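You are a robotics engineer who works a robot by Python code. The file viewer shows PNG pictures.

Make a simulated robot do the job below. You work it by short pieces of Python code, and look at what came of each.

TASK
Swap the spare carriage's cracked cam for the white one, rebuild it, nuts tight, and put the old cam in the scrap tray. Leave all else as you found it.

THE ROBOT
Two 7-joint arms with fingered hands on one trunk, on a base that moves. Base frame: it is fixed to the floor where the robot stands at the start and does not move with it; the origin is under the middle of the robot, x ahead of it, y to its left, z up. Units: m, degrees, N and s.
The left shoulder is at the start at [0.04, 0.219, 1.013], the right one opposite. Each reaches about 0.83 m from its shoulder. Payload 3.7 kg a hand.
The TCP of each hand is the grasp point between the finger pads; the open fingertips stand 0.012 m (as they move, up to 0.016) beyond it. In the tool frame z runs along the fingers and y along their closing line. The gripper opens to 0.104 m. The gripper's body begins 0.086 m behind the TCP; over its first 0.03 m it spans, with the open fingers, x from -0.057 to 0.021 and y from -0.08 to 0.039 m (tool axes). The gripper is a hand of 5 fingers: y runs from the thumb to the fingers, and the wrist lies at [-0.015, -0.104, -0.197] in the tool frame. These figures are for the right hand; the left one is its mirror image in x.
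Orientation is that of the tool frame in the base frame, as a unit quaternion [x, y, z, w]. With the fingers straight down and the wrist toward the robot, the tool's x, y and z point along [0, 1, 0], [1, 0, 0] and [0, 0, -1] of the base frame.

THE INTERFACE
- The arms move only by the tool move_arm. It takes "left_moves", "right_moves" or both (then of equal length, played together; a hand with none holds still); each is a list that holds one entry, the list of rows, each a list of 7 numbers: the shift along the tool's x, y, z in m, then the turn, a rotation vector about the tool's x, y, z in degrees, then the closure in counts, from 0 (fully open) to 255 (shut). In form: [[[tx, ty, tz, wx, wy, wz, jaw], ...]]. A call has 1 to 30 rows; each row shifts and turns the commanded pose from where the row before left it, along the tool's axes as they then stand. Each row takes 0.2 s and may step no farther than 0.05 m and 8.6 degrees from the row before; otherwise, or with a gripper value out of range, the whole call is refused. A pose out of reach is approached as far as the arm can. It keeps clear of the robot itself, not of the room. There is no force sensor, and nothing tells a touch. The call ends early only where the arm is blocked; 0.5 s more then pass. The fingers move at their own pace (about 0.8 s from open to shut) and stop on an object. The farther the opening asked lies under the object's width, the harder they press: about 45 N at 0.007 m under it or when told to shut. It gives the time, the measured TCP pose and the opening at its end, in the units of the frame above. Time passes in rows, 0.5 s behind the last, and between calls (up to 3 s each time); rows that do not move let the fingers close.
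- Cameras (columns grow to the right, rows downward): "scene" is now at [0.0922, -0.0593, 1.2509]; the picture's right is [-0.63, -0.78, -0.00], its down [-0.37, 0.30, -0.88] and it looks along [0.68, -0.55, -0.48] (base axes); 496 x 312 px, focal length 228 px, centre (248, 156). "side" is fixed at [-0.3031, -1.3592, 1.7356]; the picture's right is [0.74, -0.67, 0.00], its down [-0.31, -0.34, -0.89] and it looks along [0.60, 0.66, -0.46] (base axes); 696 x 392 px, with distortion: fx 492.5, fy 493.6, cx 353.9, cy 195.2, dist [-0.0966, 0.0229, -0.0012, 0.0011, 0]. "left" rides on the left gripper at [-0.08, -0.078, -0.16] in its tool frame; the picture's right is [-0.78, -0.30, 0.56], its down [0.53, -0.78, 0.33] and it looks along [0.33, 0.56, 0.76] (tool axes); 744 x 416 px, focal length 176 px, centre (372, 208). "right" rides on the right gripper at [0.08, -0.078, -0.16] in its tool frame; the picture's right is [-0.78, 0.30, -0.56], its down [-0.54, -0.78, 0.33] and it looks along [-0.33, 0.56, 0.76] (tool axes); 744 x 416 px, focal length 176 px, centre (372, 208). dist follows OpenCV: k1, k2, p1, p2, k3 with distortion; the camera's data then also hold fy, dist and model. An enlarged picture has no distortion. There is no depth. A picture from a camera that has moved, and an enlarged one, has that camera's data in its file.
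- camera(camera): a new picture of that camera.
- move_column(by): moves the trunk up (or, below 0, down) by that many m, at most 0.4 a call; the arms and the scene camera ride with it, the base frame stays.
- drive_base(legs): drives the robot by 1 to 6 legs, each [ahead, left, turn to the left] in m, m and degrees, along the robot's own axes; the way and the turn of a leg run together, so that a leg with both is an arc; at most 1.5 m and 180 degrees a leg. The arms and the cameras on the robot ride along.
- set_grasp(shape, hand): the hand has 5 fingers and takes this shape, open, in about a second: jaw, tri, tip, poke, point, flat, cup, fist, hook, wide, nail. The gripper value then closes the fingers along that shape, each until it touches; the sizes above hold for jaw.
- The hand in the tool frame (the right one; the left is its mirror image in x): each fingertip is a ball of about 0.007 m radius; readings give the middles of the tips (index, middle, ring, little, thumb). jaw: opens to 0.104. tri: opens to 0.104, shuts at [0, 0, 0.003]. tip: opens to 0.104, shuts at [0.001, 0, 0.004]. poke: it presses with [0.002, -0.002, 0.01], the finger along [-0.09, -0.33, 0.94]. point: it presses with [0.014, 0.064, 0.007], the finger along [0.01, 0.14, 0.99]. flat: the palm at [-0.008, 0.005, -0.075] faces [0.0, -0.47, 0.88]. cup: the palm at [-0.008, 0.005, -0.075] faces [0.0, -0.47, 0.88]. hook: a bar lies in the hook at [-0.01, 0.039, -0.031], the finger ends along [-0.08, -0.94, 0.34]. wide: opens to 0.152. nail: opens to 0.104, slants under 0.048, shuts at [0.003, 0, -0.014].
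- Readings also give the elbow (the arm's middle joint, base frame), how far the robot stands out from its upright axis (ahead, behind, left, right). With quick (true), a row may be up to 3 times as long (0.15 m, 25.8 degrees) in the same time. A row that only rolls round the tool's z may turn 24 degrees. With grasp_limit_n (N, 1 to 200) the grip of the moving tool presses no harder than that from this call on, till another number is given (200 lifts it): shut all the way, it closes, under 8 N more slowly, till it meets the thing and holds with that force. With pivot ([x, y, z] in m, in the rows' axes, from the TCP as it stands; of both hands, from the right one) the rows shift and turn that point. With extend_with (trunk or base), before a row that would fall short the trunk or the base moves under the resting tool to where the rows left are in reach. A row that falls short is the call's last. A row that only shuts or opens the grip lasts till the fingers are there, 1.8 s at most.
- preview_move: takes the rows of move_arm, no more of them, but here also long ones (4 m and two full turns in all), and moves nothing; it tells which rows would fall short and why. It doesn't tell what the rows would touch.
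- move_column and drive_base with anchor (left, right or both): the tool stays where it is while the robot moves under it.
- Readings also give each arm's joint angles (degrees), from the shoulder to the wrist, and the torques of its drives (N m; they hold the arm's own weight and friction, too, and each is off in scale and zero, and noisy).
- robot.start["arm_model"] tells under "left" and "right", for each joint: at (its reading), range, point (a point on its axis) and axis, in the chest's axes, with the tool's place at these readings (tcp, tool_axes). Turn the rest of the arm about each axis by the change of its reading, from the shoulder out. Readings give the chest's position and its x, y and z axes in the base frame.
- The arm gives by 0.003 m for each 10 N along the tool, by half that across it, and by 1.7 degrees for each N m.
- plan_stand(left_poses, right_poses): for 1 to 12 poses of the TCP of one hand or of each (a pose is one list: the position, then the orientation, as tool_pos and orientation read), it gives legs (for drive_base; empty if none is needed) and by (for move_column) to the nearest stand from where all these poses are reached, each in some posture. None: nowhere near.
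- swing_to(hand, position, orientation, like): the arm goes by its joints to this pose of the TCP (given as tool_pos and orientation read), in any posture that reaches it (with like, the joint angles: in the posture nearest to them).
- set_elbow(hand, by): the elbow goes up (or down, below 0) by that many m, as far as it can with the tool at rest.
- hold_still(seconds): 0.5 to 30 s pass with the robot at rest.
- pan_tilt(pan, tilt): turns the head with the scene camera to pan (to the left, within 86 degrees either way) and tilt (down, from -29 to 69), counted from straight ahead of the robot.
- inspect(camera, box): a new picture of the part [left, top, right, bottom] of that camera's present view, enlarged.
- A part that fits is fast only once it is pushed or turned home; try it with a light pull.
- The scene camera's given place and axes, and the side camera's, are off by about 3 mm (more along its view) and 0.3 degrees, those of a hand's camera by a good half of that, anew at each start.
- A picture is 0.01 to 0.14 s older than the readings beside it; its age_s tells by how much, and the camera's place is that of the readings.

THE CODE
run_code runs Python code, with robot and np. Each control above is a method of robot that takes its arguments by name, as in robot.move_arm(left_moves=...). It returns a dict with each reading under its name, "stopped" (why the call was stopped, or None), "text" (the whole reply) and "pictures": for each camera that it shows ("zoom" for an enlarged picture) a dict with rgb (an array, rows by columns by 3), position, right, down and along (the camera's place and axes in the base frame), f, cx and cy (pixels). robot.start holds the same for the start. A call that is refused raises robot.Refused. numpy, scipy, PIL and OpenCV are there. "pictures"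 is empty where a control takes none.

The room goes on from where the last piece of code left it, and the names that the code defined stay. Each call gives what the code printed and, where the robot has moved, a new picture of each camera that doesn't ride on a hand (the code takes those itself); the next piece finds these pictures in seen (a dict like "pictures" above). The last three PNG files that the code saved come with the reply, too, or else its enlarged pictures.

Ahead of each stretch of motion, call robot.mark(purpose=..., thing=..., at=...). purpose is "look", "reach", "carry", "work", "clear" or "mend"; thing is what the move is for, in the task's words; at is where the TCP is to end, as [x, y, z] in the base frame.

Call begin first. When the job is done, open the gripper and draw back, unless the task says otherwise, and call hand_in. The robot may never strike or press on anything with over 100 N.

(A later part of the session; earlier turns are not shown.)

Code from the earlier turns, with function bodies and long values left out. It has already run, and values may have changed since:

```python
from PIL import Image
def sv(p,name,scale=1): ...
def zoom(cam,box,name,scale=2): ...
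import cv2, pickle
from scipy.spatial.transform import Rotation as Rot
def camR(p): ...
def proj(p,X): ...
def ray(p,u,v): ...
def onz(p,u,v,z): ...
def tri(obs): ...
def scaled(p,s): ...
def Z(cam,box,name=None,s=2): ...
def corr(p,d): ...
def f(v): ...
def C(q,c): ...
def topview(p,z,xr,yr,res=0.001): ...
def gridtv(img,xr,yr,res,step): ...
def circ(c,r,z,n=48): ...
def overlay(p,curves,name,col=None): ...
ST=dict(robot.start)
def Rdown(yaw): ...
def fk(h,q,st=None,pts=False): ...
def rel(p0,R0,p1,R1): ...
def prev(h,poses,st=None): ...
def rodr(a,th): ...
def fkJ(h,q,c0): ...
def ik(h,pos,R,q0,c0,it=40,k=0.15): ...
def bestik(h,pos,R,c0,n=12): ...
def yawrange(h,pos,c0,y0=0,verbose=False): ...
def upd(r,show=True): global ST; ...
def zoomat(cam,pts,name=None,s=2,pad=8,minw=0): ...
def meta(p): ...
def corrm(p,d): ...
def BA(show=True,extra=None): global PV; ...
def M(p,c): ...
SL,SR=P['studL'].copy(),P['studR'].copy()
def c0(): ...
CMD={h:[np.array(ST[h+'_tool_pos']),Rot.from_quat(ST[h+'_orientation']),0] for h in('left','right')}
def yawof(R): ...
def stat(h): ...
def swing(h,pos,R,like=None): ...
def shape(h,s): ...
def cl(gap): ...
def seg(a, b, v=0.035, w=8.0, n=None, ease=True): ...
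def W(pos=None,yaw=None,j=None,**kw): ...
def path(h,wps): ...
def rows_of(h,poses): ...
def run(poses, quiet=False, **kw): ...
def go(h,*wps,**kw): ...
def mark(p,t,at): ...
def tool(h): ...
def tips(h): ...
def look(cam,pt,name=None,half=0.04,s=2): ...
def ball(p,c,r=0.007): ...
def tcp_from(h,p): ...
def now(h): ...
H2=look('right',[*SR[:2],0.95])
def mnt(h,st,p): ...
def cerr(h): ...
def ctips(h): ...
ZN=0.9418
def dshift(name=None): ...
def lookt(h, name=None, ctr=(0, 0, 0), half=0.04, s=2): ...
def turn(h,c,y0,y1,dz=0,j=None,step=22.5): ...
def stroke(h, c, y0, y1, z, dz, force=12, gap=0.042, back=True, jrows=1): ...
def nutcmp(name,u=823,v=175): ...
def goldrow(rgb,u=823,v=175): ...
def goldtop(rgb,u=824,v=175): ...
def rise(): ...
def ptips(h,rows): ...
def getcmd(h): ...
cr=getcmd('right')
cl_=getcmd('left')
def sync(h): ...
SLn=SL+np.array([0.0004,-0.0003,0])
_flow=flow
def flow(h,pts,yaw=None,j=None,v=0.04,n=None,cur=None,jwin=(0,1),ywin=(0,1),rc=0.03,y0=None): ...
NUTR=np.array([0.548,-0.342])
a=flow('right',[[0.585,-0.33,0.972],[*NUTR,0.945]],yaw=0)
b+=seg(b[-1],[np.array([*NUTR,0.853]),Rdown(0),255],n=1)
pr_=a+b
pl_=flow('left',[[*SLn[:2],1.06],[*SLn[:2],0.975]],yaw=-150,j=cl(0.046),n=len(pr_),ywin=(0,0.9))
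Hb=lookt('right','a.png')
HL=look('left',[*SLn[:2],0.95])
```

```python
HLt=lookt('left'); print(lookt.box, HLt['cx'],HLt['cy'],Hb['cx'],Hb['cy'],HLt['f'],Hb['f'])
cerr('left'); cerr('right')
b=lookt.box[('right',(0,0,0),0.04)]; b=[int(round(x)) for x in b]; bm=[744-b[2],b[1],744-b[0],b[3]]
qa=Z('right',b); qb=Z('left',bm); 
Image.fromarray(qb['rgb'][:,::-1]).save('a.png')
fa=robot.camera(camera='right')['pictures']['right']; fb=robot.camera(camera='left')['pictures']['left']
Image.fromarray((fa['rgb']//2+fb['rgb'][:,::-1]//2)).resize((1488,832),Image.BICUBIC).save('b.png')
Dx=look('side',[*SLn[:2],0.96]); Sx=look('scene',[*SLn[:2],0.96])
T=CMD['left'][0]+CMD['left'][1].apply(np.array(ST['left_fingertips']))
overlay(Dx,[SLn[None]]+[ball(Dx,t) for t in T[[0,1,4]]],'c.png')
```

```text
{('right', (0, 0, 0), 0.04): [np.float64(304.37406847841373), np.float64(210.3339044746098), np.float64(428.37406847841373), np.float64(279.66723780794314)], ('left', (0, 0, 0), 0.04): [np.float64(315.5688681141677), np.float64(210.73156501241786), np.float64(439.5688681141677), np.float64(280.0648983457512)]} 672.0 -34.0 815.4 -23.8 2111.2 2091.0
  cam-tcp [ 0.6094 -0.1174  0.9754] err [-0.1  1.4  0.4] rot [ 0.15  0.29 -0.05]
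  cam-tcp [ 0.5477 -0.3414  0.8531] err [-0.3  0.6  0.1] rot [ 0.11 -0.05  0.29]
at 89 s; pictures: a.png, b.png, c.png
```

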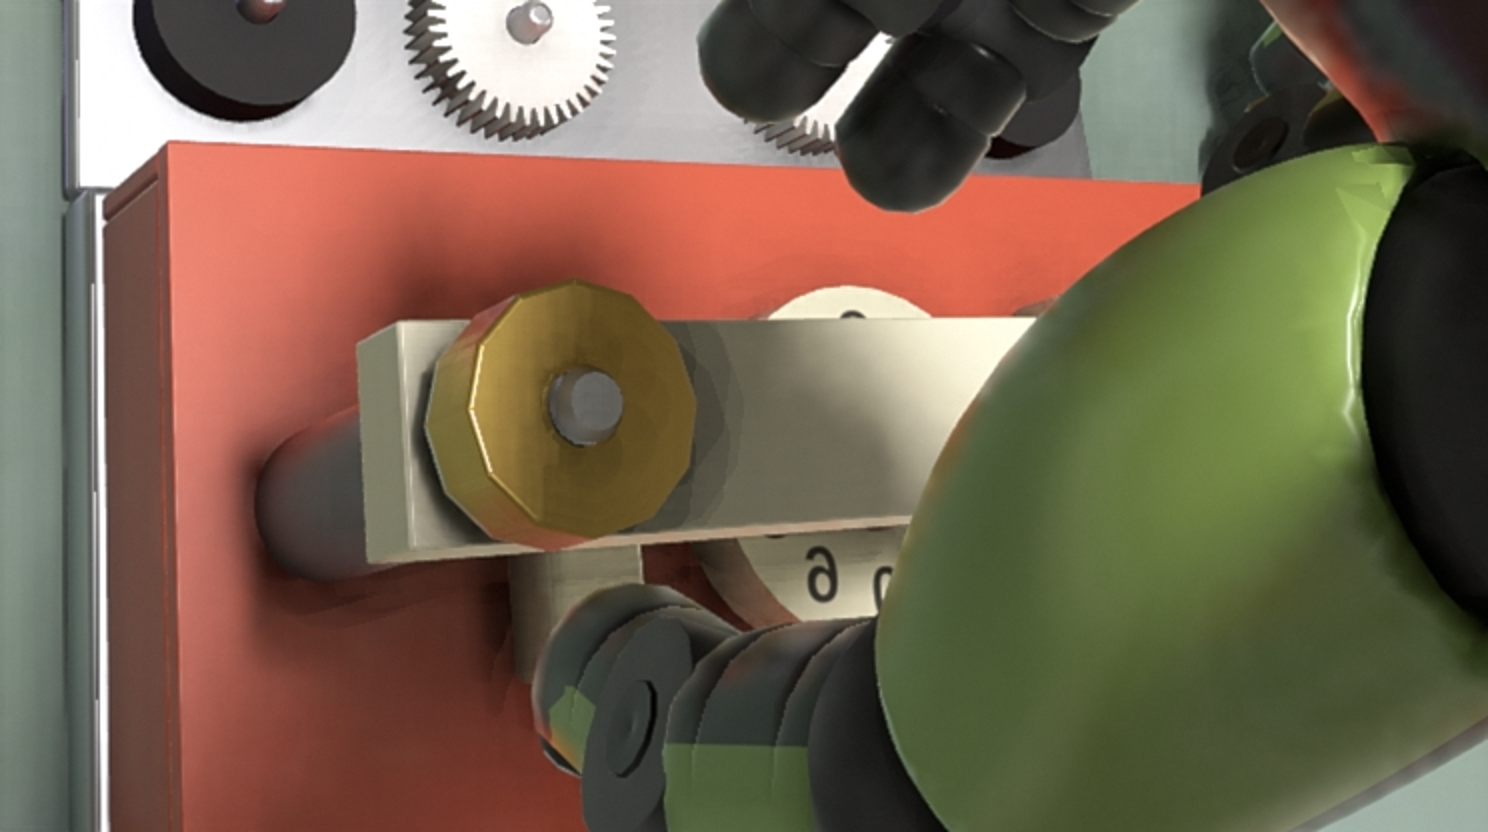

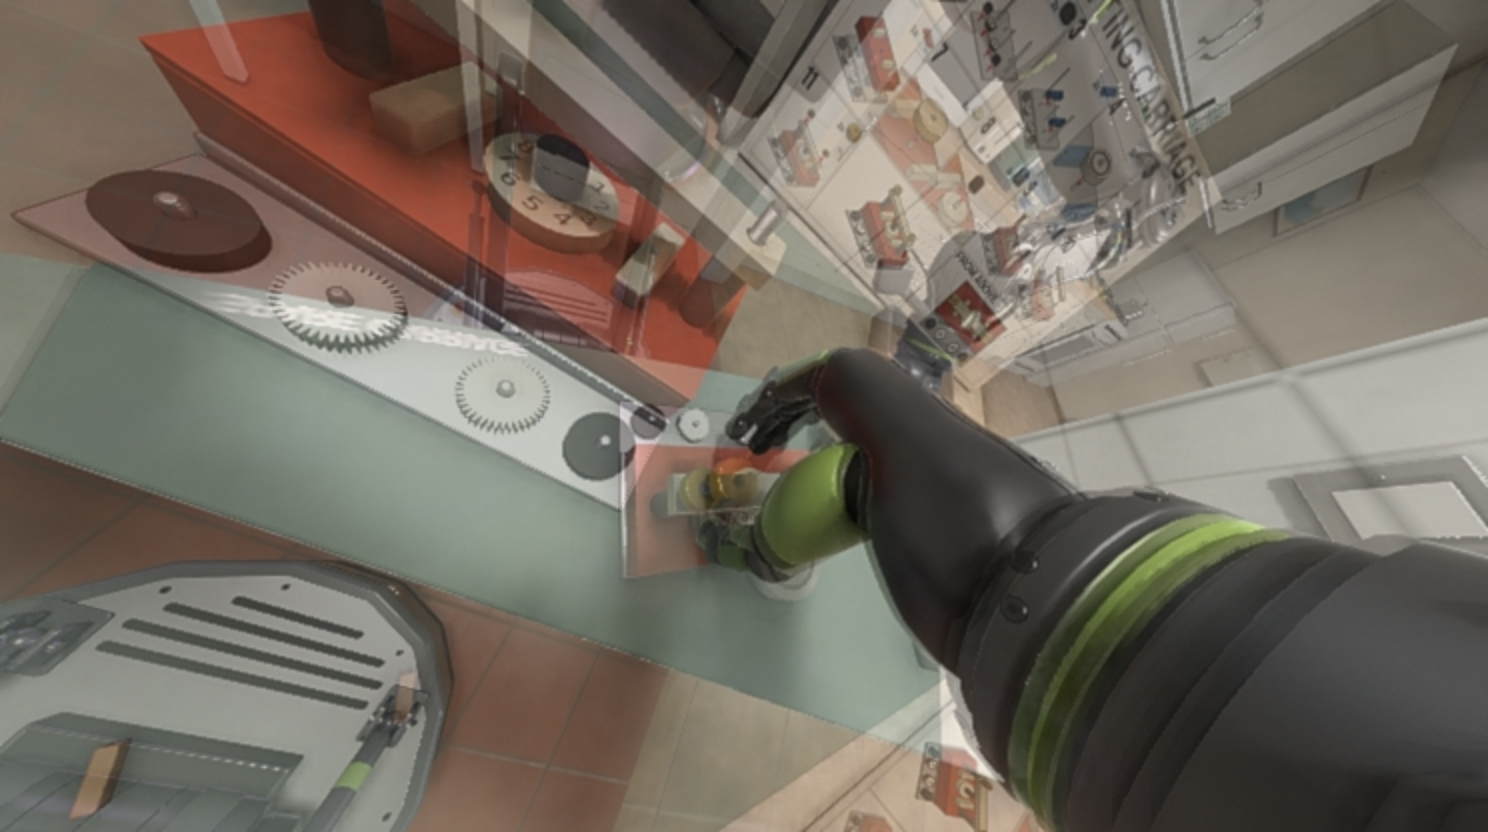

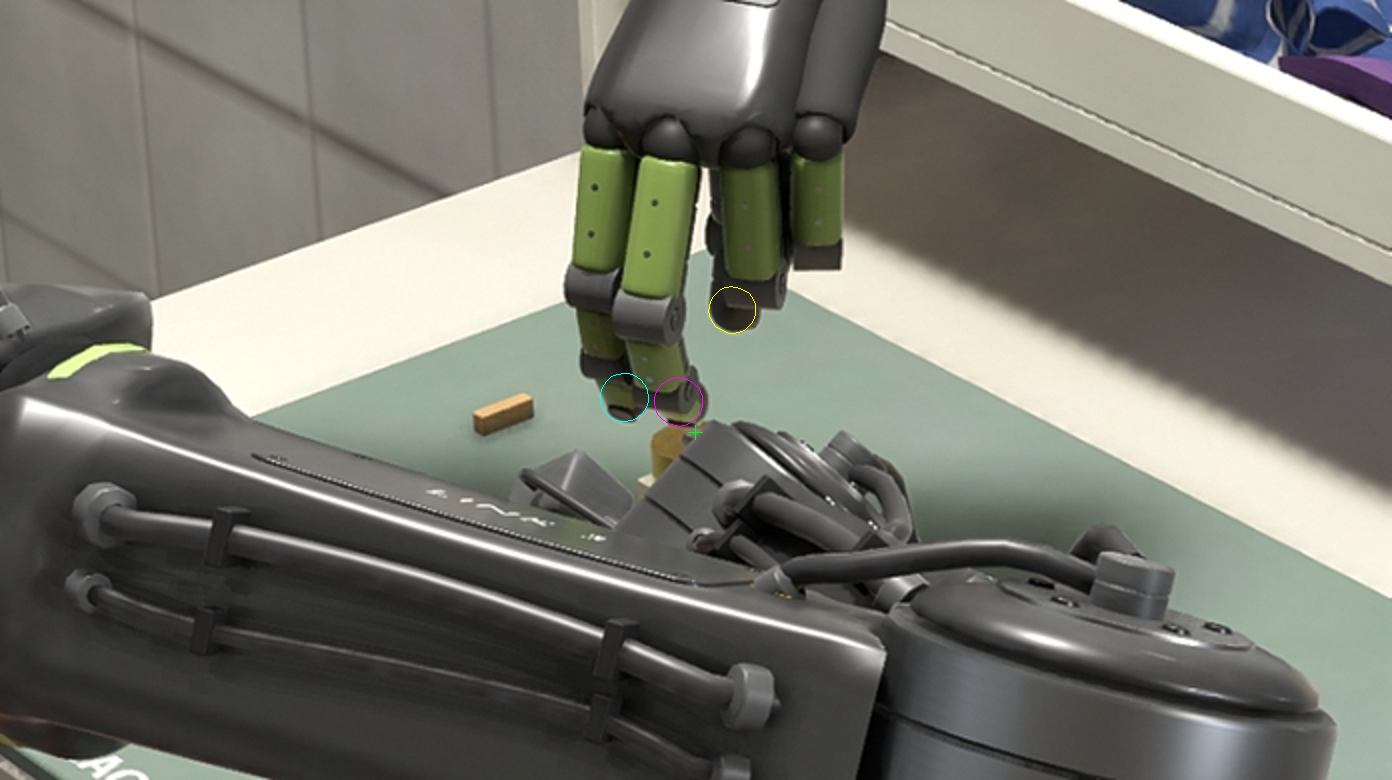

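```python
# camera in tool frame (true mount, mirror twins)
Rm0=np.array([[-0.776,0.298,-0.556],[-0.535,-0.777,0.332],[-0.333,0.555,0.762]]); U_,_,V_=np.linalg.svd(Rm0); Rm0=U_@V_
TM={'right':(np.array([0.080,-0.078,-0.160]),Rm0)}
def mirror(t):
    Mx=np.diag([-1,1,1.]); Rm=t[1]@Mx; Rm=Rm.copy(); Rm[0]*=-1; return (t[0]*[-1,1,1],Rm)
TM['left']=mirror(TM['right'])
def intool(h,q):
    o=dict(q); o['position']=TM[h][0]; o['right'],o['down'],o['along']=TM[h][1]; return o
def atpose(h,q,pose=None):
    pose=pose or CMD[h]; o=dict(q); o['position']=pose[0]+pose[1].apply(TM[h][0]); o['right'],o['down'],o['along']=pose[1].apply(TM[h][1]); return o
print('left stud in tool',onz(intool('left',qb),1488-597,402,0.0295))
print('right, z=.968',onz(intool('right',H2),756,397,0.0228))
for nm,uv,zt in(('yaw-8',(801,376),-0.003),('yaw37',(781,340),-0.003),('yaw150',(795,349),-0.003),('free nut top',(790,358),-0.0015)):
    print(nm,onz(intool('right',Hb),uv[0],uv[1]-(24 if nm=='yaw-8' else 0),zt))
# nut size in hand -> depth
for zt in(-0.004,-0.002,0,0.002):
    a,b=onz(intool('right',Hb),667,353,zt),onz(intool('right',Hb),909,366,zt); print(zt,np.linalg.norm(a-b),(a+b)/2)
```

```text
left stud in tool [-2.94879448e-03  7.94476435e-05  2.95000000e-02]
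right, z=.968 [-4.62214802e-05 -1.12966574e-03  2.28000000e-02]
yaw-8 [-0.00060786  0.00061075 -0.003     ]
yaw37 [ 0.00171163  0.00059233 -0.003     ]
yaw150 [ 7.00303858e-05  5.53830997e-04 -3.00000000e-03]
free nut top [-0.00051108  0.00026602 -0.0015    ]
-0.004 0.0260638101637175 [ 0.0004596  -0.00098544 -0.004     ]
-0.002 0.02639796157607286 [-5.60149291e-04  1.92711951e-06 -2.00000000e-03]
0 0.02673211298842821 [-1.57989802e-03  9.89293286e-04  1.38777878e-17]
0.002 0.027066264400783552 [-0.00259965  0.00197666  0.002     ]
at 89 s; pictures: none, as the robot has not moved
```

```python
go('right',W([*NUTR,0.8418],n=2),W(j=cl(0.042),n=1),quiet=True)
Hb=lookt('right','a.png'); print('parked nut cmd',CMD['right'][0])
mark('reach','left nut',[*SLn[:2],ZN])
OFFL=np.array([-0.0012,0.0020])
pr_=flow('right',[[*NUTR,0.885],[0.575,-0.385,0.915]],n=5)
pl_=path('left',[W([*(SLn[:2]+OFFL),ZN+0.007],j=cl(0.041),n=3),W([*(SLn[:2]+OFFL),ZN],n=2)])
run({'right':pr_,'left':pl_})
HLt=Z('left',bm); sv(HLt,'b.png')
def ctool(h,q,curves,name): overlay(intool(h,q),curves,name)
ctool('left',HLt,[np.array([[0,0,-0.0037]]),circ([0,0],0.0132,-0.001)],'b.png')
```

```text
parked nut cmd [ 0.548  -0.342   0.8418]
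right t 92.6 pos [ 0.5761 -0.387   0.914 ] yaw 0.3 err mm [ 1.1 -2.  -1. ] rot [0.   0.   0.32] gap 0.0418 q [92, 75, -105, 130, 47, -62, 68]
   tips [[8.9, 28.2, 4.4], [-8.2, 27.6, 3.3], [-25.1, -7.5, -54.6], [-36.4, -8.3, -62.5], [-0.1, -29.3, 3.5]] tq [8.31, 0.1, 5.64, 0.98, -0.72, 0.28, 0.04]
left t 92.6 pos [ 0.6067 -0.1161  0.9428] yaw -150.0 err mm [-1.6  0.7  1. ] rot [ 0.31  0.08 -0.  ] gap 0.0412 q [80, 8, -76, 60, 112, -100, -95]
   tips [[-9.1, 28.3, 3.7], [9.3, 26.9, 4.2], [25.0, -6.1, -55.9], [36.6, -7.5, -60.5], [0.1, -28.0, 3.4]] tq [17.5, -1.35, 5.76, 0.74, 0.72, 0.05, 0.12]
at 93 s; pictures: scene, side, a.png, b.png
```

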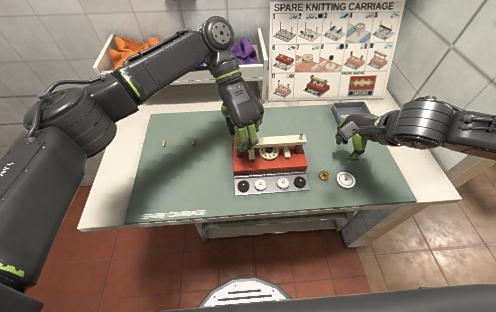

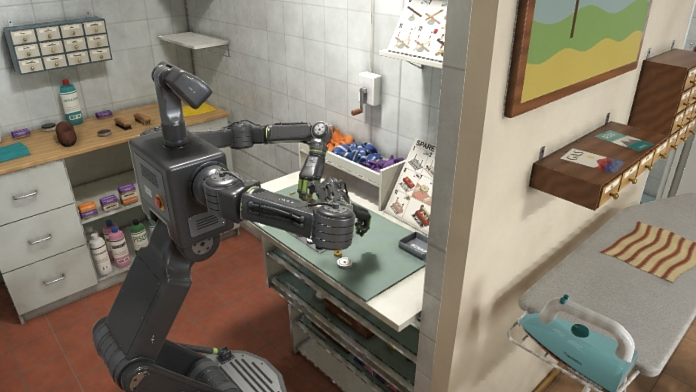

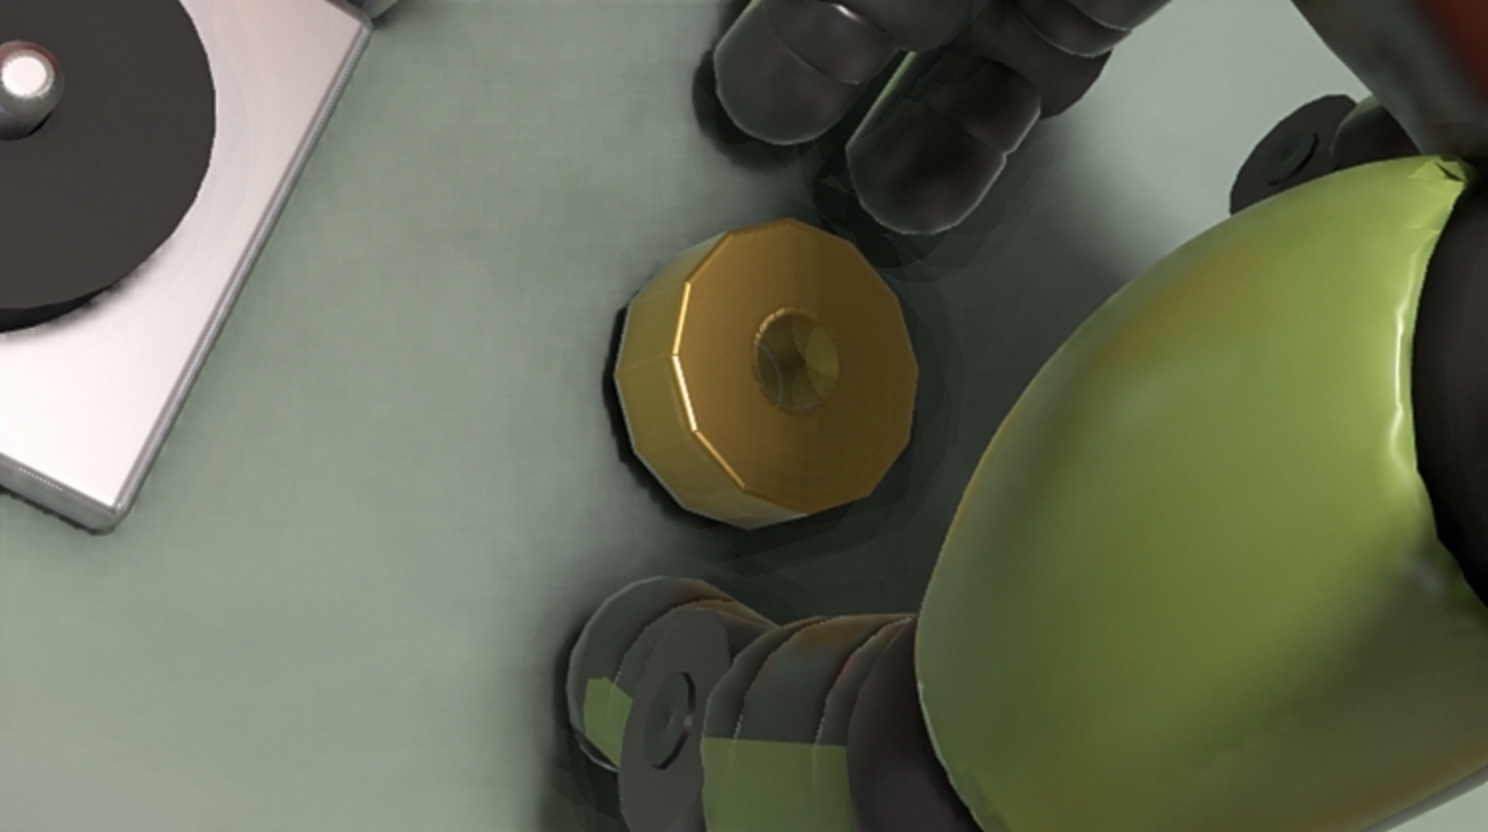

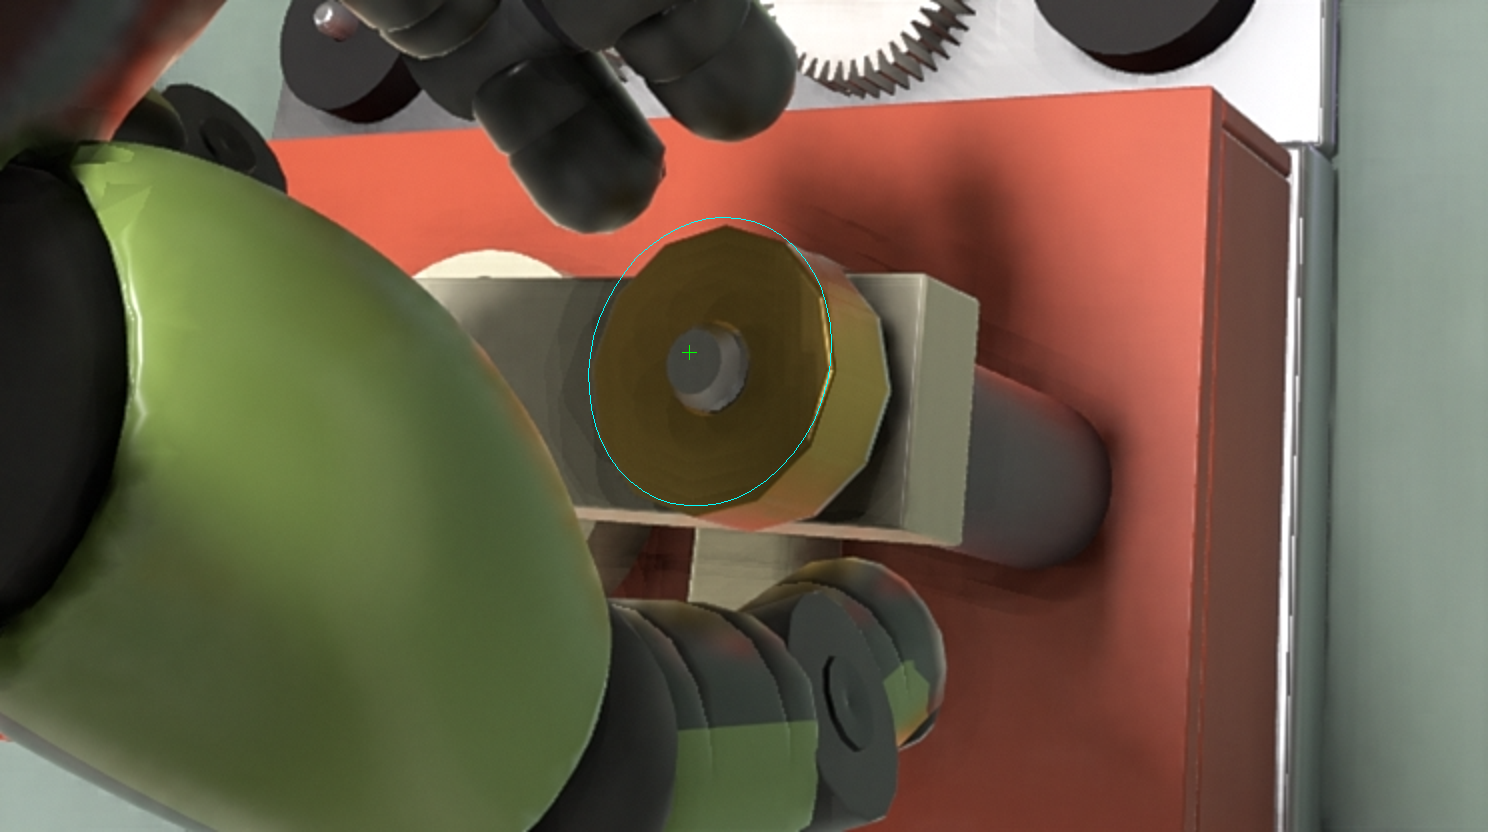

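```python
qa=Z('right',b); qb=Z('left',bm); print(qa['f'],qa['cx'],qa['cy'],qb['f'],qb['cx'],qb['cy'])
def edges(rgb):
    g=cv2.GaussianBlur(rgb.astype(np.float32),(0,0),2); gx=cv2.Sobel(g,cv2.CV_32F,1,0);gy=cv2.Sobel(g,cv2.CV_32F,0,1); return np.minimum(np.sqrt((gx**2+gy**2).sum(2)),60)
ea,eb=edges(qa['rgb']),edges(qb['rgb'][:,::-1].copy())
for nm,(x0,y0,x1,y1) in dict(index=(705,40,860,160),middle=(840,100,1040,245),thumb=(570,570,900,790),bulge=(900,300,1100,620),base=(1300,130,1460,400)).items():
    T=ea[y0:y1,x0:x1]; X0,Y0=max(x0-45,0),max(y0-35,0); m=cv2.matchTemplate(eb[Y0:y1+35,X0:x1+25],T,cv2.TM_CCOEFF_NORMED); _,mx,_,(i,j)=cv2.minMaxLoc(m); print(nm,X0+i-x0,Y0+j-y0,round(mx,2))
Image.fromarray(np.dstack([ea*4,eb*4,eb*4]).astype(np.uint8)).save('a.png')
```

```text
Traceback (most recent call last):
  File "code43", line 2, in <module>
    qa=Z('right',b); qb=Z('left',bm); print(qa['f'],qa['cx'],qa['cy'],qb['f'],qb['cx'],qb['cy'])
  File "code6", line 31, in Z
    q=scaled(robot.inspect(camera=cam,box=[int(round(b)) for b in box])['pictures']['zoom'],s)
             ~~~~~~~~~~~~~^^^^^^^^^^^^^^^^^^^^^^^^^^^^^^^^^^^^^^^^^^^^^
Refused: box must be a list of 4 entries
at 93 s; pictures: none, as the robot has not moved
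```

```python
BOX={'right':[304,210,428,279],'left':[316,210,440,279]}
def hand(h,name=None):
    q=Z(h,BOX[h]); q['raw']=meta(q)
    if name: sv(q,name)
    return q
qa=hand('right'); qb=hand('left'); print(qa['f'],qa['cx'],qa['cy'],qb['f'],qb['cx'],qb['cy'])
def edges(rgb):
    g=cv2.GaussianBlur(rgb.astype(np.float32),(0,0),2); gx=cv2.Sobel(g,cv2.CV_32F,1,0);gy=cv2.Sobel(g,cv2.CV_32F,0,1); return np.minimum(np.sqrt((gx**2+gy**2).sum(2)),60)
ea,eb=edges(qa['rgb']),edges(qb['rgb'][:,::-1].copy())
for nm,(x0,y0,x1,y1) in dict(index=(705,40,860,160),middle=(840,100,1040,245),thumb=(570,570,900,790),bulge=(900,300,1100,620),base=(1300,130,1460,400)).items():
    T=ea[y0:y1,x0:x1]; X0,Y0=max(x0-55,0),max(y0-35,0); m=cv2.matchTemplate(eb[Y0:y1+35,X0:x1+25],T,cv2.TM_CCOEFF_NORMED); _,mx,_,(i,j)=cv2.minMaxLoc(m); print(nm,X0+i-x0,Y0+j-y0,round(mx,2))
Image.fromarray(np.dstack([ea*4,eb*4,eb*4]).astype(np.uint8)).save('a.png')
```

```text
2111.2 816.0 -22.0 2111.2 672.0 -22.0
index -25 -1 0.84
middle -24 0 0.91
thumb -30 -16 0.62
bulge -40 -14 0.54
base -51 -14 0.8
at 93 s; pictures: a.png
```

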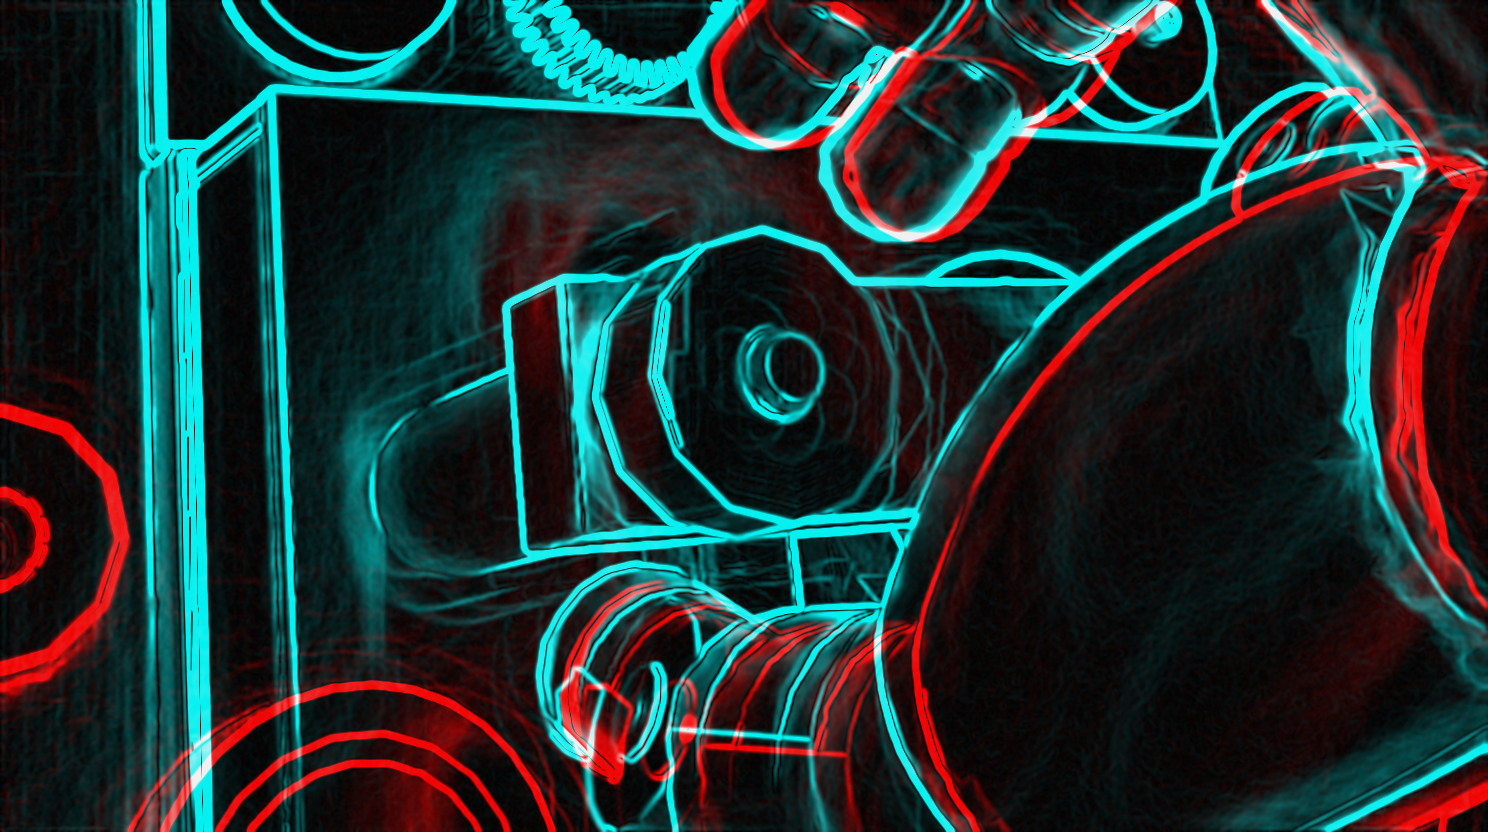

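```python
TM['left']=(TM['left'][0]-0.0026*TM['left'][1][0]+0.00075*TM['left'][1][1],TM['left'][1]); print(TM['left'][0])
o=onz(intool('left',qb),694,365,-0.0037); print('stud in tool',o,'base',CMD['left'][0]+CMD['left'][1].apply(o))
SLn=np.array([0.6093,-0.1186,0.9455])
mark('work','left nut',[*SLn[:2],ZN])
go('left',W([*SLn[:2],ZN],j=cl(0.034),n=1),W(j=255,n=1),*turn('left',SLn,-150,30,0.0),grasp_limit_n=14)
def nutpic(h,name):
    q=hand(h); 
    ctool(h,q,[np.array([[0,0,-0.0037]]),circ([0,0],0.0132,-0.001)],name); return q
q=nutpic('left','a.png'); Sx=look('scene',[*SLn[:2],0.92],'b.png')
```

```text
[-0.07758038 -0.07780889 -0.16119642]
stud in tool [ 2.81815764e-03  2.12912514e-05 -3.70000000e-03] base [ 0.60971116 -0.11922676  0.9455    ]
left t 95.7 pos [ 0.6078 -0.1199  0.9431] yaw 29.9 err mm [-1.5 -1.3  1.3] rot [ 0.14 -0.21 -0.1 ] gap 0.0192 q [81, 8, -87, 101, 48, -112, 115]
   tips [[-8.9, 14.8, 4.1], [9.8, 14.2, 3.5], [25.0, -5.4, -65.6], [36.4, -5.3, -70.9], [0.2, -17.7, 2.8]] tq [15.3, -0.06, 5.64, -0.98, -1.12, -0.72, 0.13]
at 96 s; pictures: scene, side, a.png, b.png
```

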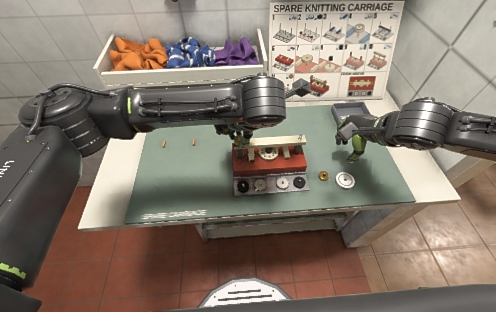

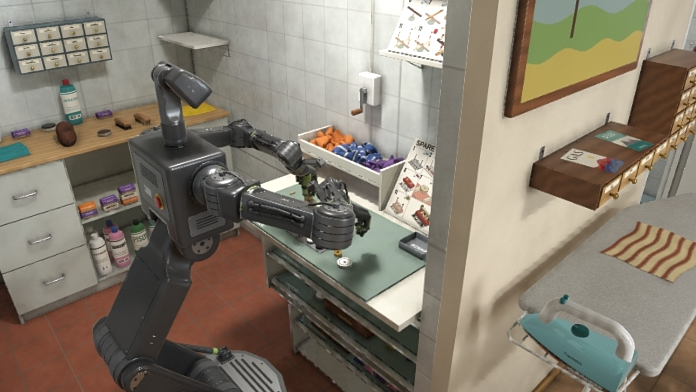

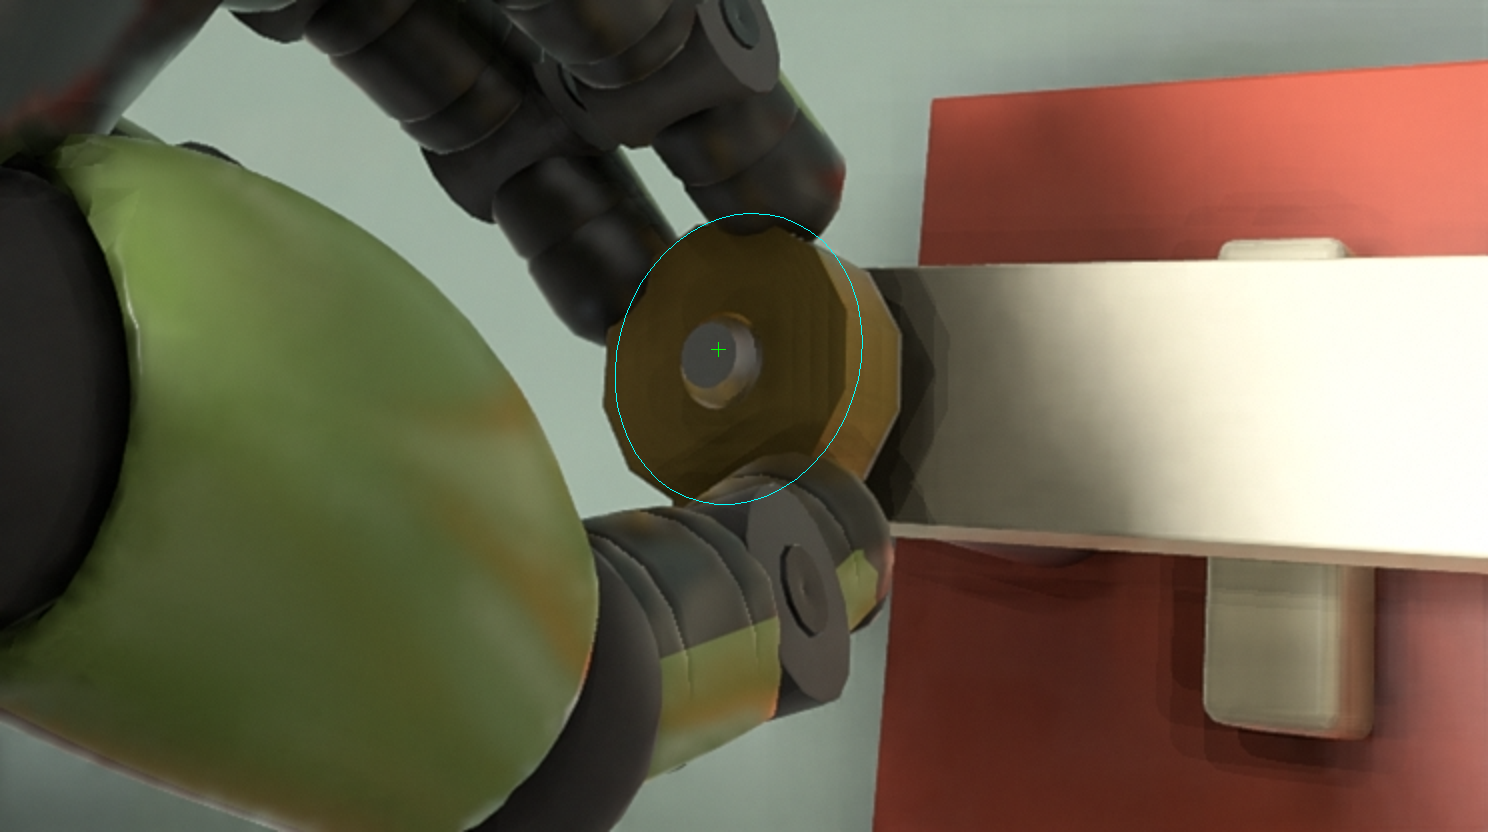

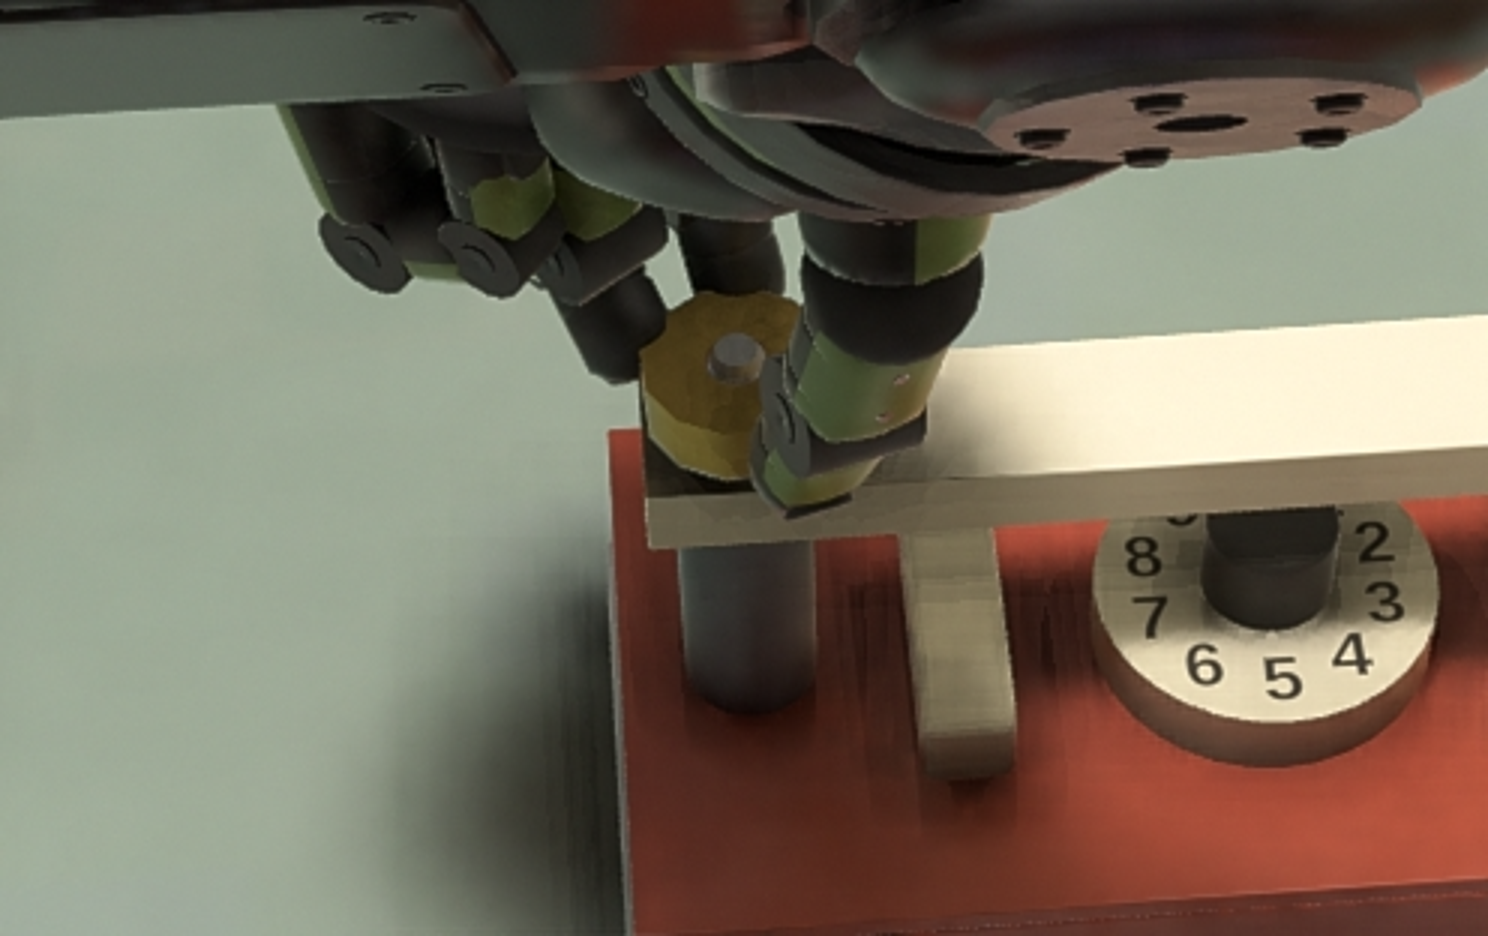

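```python
NL=1
for k in range(3):
    stroke('left',SLn,-150,30,ZN+NL*0.00058,0.0008,force=11); NL+=1
q=nutpic('left','a.png'); Sx=look('scene',[*SLn[:2],0.92],'b.png'); sync('left')
```

```text
left t 102.1 pos [ 0.6074 -0.1181  0.9429] yaw 29.8 err mm [-1.9  0.5 -0.3] rot [-0.27 -0.24 -0.16] gap 0.0194 q [89, 8, -94, 102, 57, -105, 120]
   tips [[-9.0, 15.8, 4.1], [9.8, 14.2, 3.5], [25.0, -5.4, -65.6], [37.4, -4.6, -70.7], [2.0, -18.0, 2.6]] tq [15.52, -2.23, 7.31, -1.08, -0.91, 0.4, 0.17]
left t 108.7 pos [ 0.6079 -0.1169  0.9441] yaw 29.9 err mm [-1.4  1.7  0.3] rot [ 0.24 -0.27 -0.1 ] gap 0.0182 q [99, 6, -105, 102, 66, -96, 125]
   tips [[-9.4, 15.0, 3.0], [9.0, 14.8, 2.6], [25.0, -5.4, -65.6], [36.7, -5.9, -69.8], [-0.1, -18.1, 3.3]] tq [16.36, -0.16, 6.95, -2.84, -1.37, -0.55, 0.3]
left t 115.4 pos [ 0.6075 -0.1176  0.9446] yaw 29.6 err mm [-1.8  1.   0.3] rot [ 0.06  0.1  -0.36] gap 0.0207 q [99, 7, -104, 101, 65, -97, 124]
   tips [[-7.6, 14.5, 3.6], [9.0, 14.8, 2.6], [25.7, -3.7, -66.3], [36.8, -4.7, -70.3], [1.7, -19.0, 2.2]] tq [15.82, -0.73, 6.52, -2.5, -1.43, 0.02, 0.23]
left cmd [ 0.6091 -0.1181  0.945 ] diff mm [-0.22  0.47  0.66] rot [ 0.14  0.09 -0.08] rms 0.21
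  tips [[-7.9, 15.1, 3.9], [8.8, 14.8, 2.9], [25.0, -4.1, -66.0], [37.0, -5.0, -69.9], [1.9, -19.2, 2.0]]
at 115 s; pictures: scene, side, a.png, b.png
```

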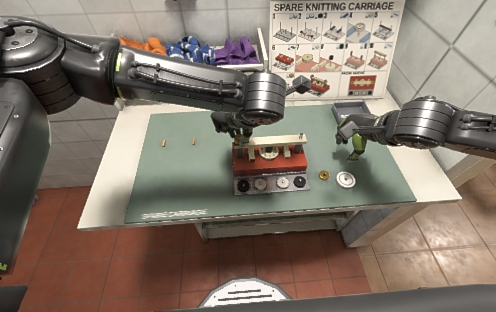

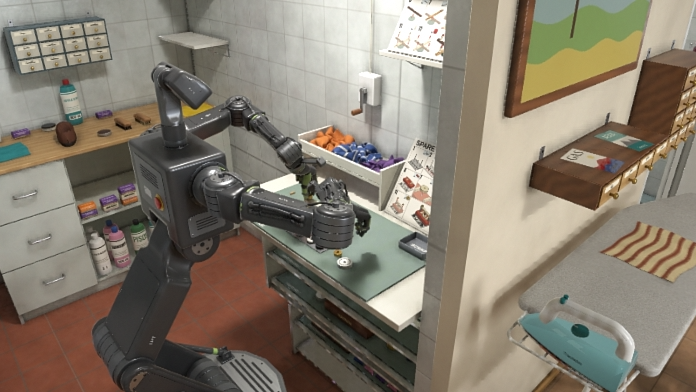

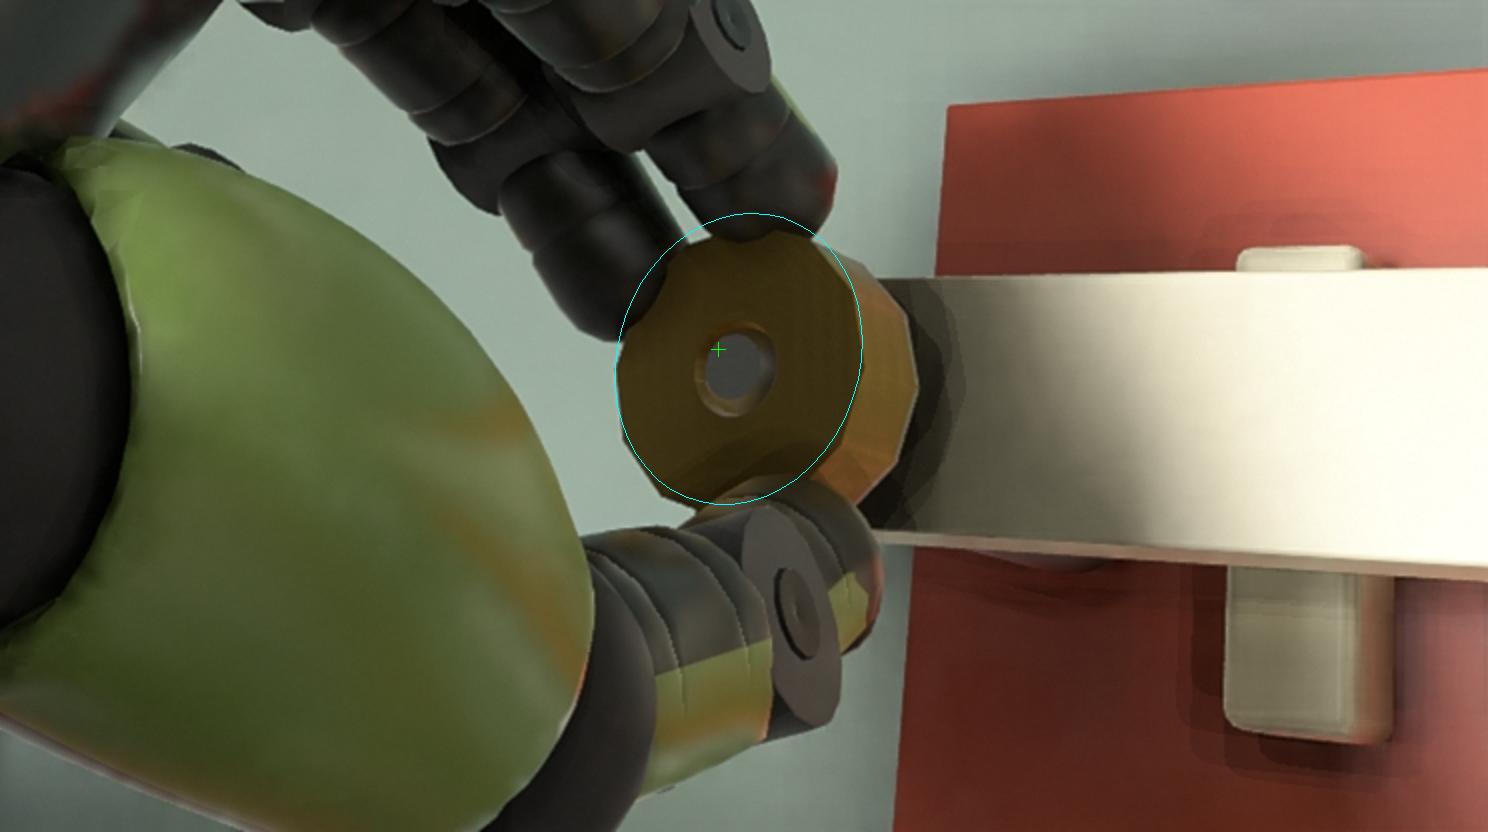

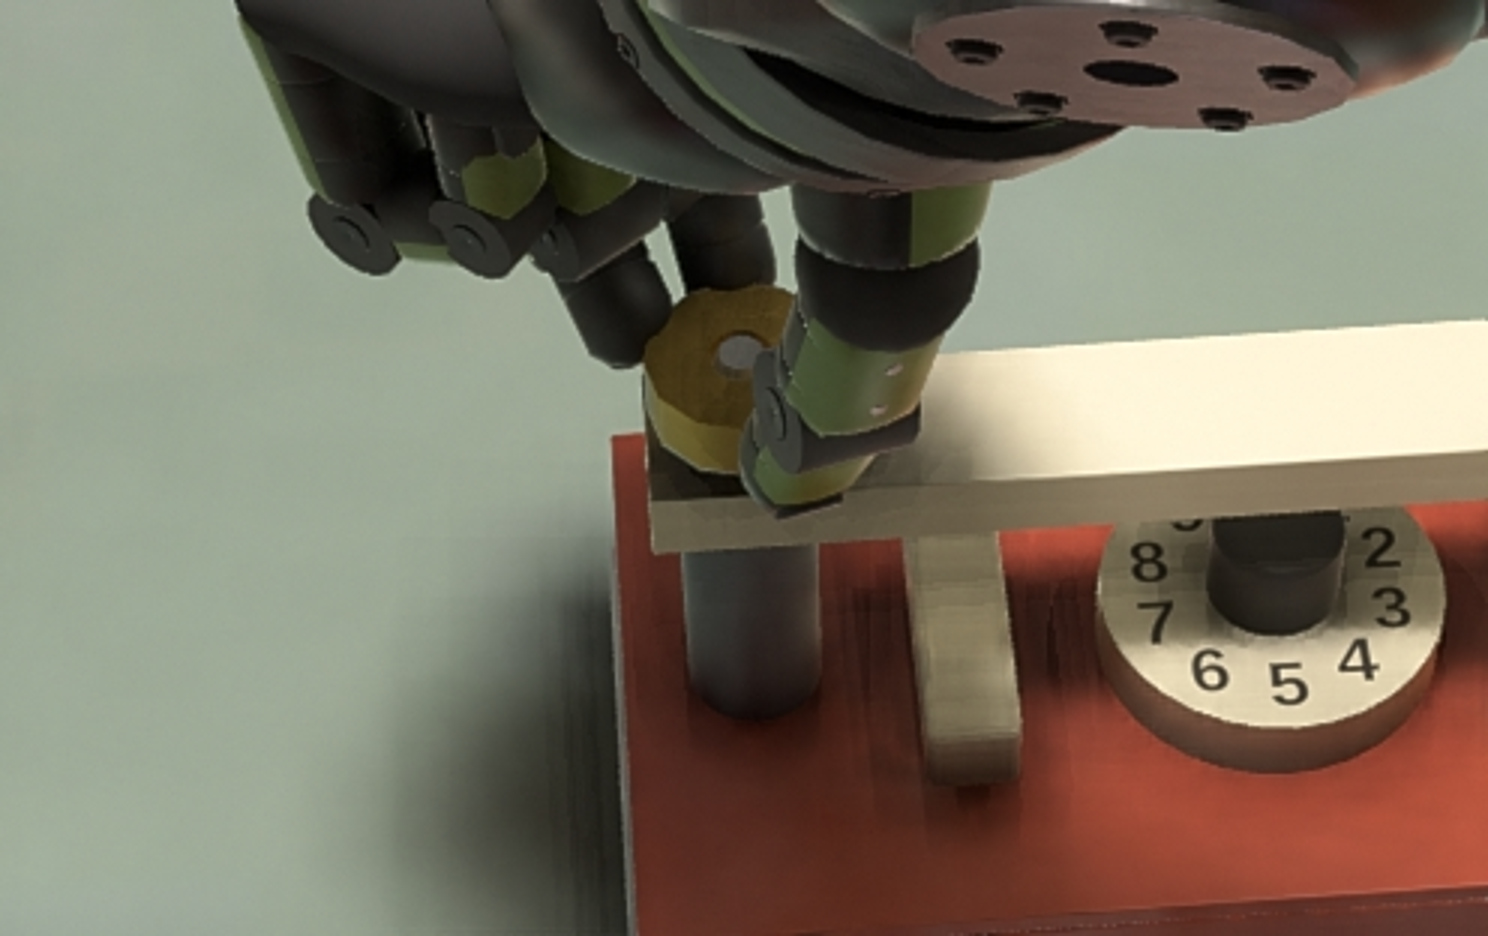

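```python
for k in range(5):
    stroke('left',SLn,-150,30,ZN+NL*0.00058,0.0008 if k<4 else 0.0035,force=11); NL+=1
    if k==3: q=nutpic('left','c.png')
q=nutpic('left','a.png'); Sx=look('scene',[*SLn[:2],0.92],'b.png'); sync('left')
```

```text
left t 122.3 pos [ 0.6075 -0.1178  0.9443] yaw 29.8 err mm [-1.8  0.8 -0.6] rot [ 0.03 -0.41 -0.16] gap 0.0206 q [100, 6, -105, 102, 66, -96, 126]
   tips [[-7.7, 16.6, 3.0], [9.1, 15.1, 4.4], [25.1, -5.0, -66.3], [36.9, -6.1, -69.3], [0.1, -19.5, 3.2]] tq [15.72, -0.58, 6.55, -2.76, -1.27, -0.15, 0.18]
left t 129.0 pos [ 0.6071 -0.1164  0.9455] yaw 30.0 err mm [-2.2  2.2  0. ] rot [ 0.16  0.04 -0.  ] gap 0.0186 q [99, 7, -104, 101, 66, -96, 125]
   tips [[-8.3, 17.3, 3.8], [9.6, 14.2, 2.5], [24.8, -5.3, -65.8], [36.9, -6.1, -69.3], [2.7, -18.1, 2.6]] tq [16.2, -0.6, 7.14, -3.3, -2.21, 0.34, 0.32]
left t 135.9 pos [ 0.6083 -0.1187  0.9472] yaw 29.6 err mm [-1.  -0.1  1.1] rot [-0.33 -0.34 -0.41] gap 0.018 q [97, 8, -102, 102, 63, -98, 124]
   tips [[-8.3, 14.5, 3.6], [8.7, 15.1, 2.3], [24.8, -5.8, -66.0], [36.9, -6.1, -69.3], [1.2, -18.0, 3.3]] tq [14.51, 0.62, 6.01, -3.22, -1.26, -0.07, 0.26]
left t 142.8 pos [ 0.6081 -0.1189  0.9477] yaw 30.2 err mm [-1.2 -0.3  1. ] rot [-0.23 -0.4   0.16] gap 0.0187 q [98, 7, -103, 102, 64, -97, 125]
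   tips [[-8.5, 15.0, 3.0], [9.0, 15.1, 3.8], [24.8, -5.8, -66.0], [36.9, -6.1, -69.3], [1.6, -17.9, 3.0]] tq [15.29, -0.42, 7.36, -2.52, -1.48, -0.21, 0.17]
left t 149.9 pos [ 0.6074 -0.119   0.9497] yaw 29.8 err mm [-1.9 -0.4 -0.2] rot [-0.45  0.13 -0.16] gap 0.0197 q [100, 7, -104, 102, 67, -96, 125]
   tips [[-9.2, 16.9, 3.9], [9.2, 15.6, 3.5], [25.5, -3.9, -66.0], [36.9, -6.1, -69.3], [-0.9, -17.9, 3.3]] tq [16.47, 0.55, 6.86, -3.59, -1.96, -0.12, 0.37]
left cmd [ 0.6094 -0.1188  0.9507] diff mm [ 0.1  -0.21  0.75] rot [-0.1  -0.04  0.01] rms 0.27
  tips [[-8.9, 17.1, 3.8], [8.9, 16.2, 3.0], [25.1, -4.3, -66.2], [37.1, -6.0, -70.2], [-0.1, -17.9, 3.0]]
at 150 s; pictures: scene, side, c.png, a.png, b.png
```

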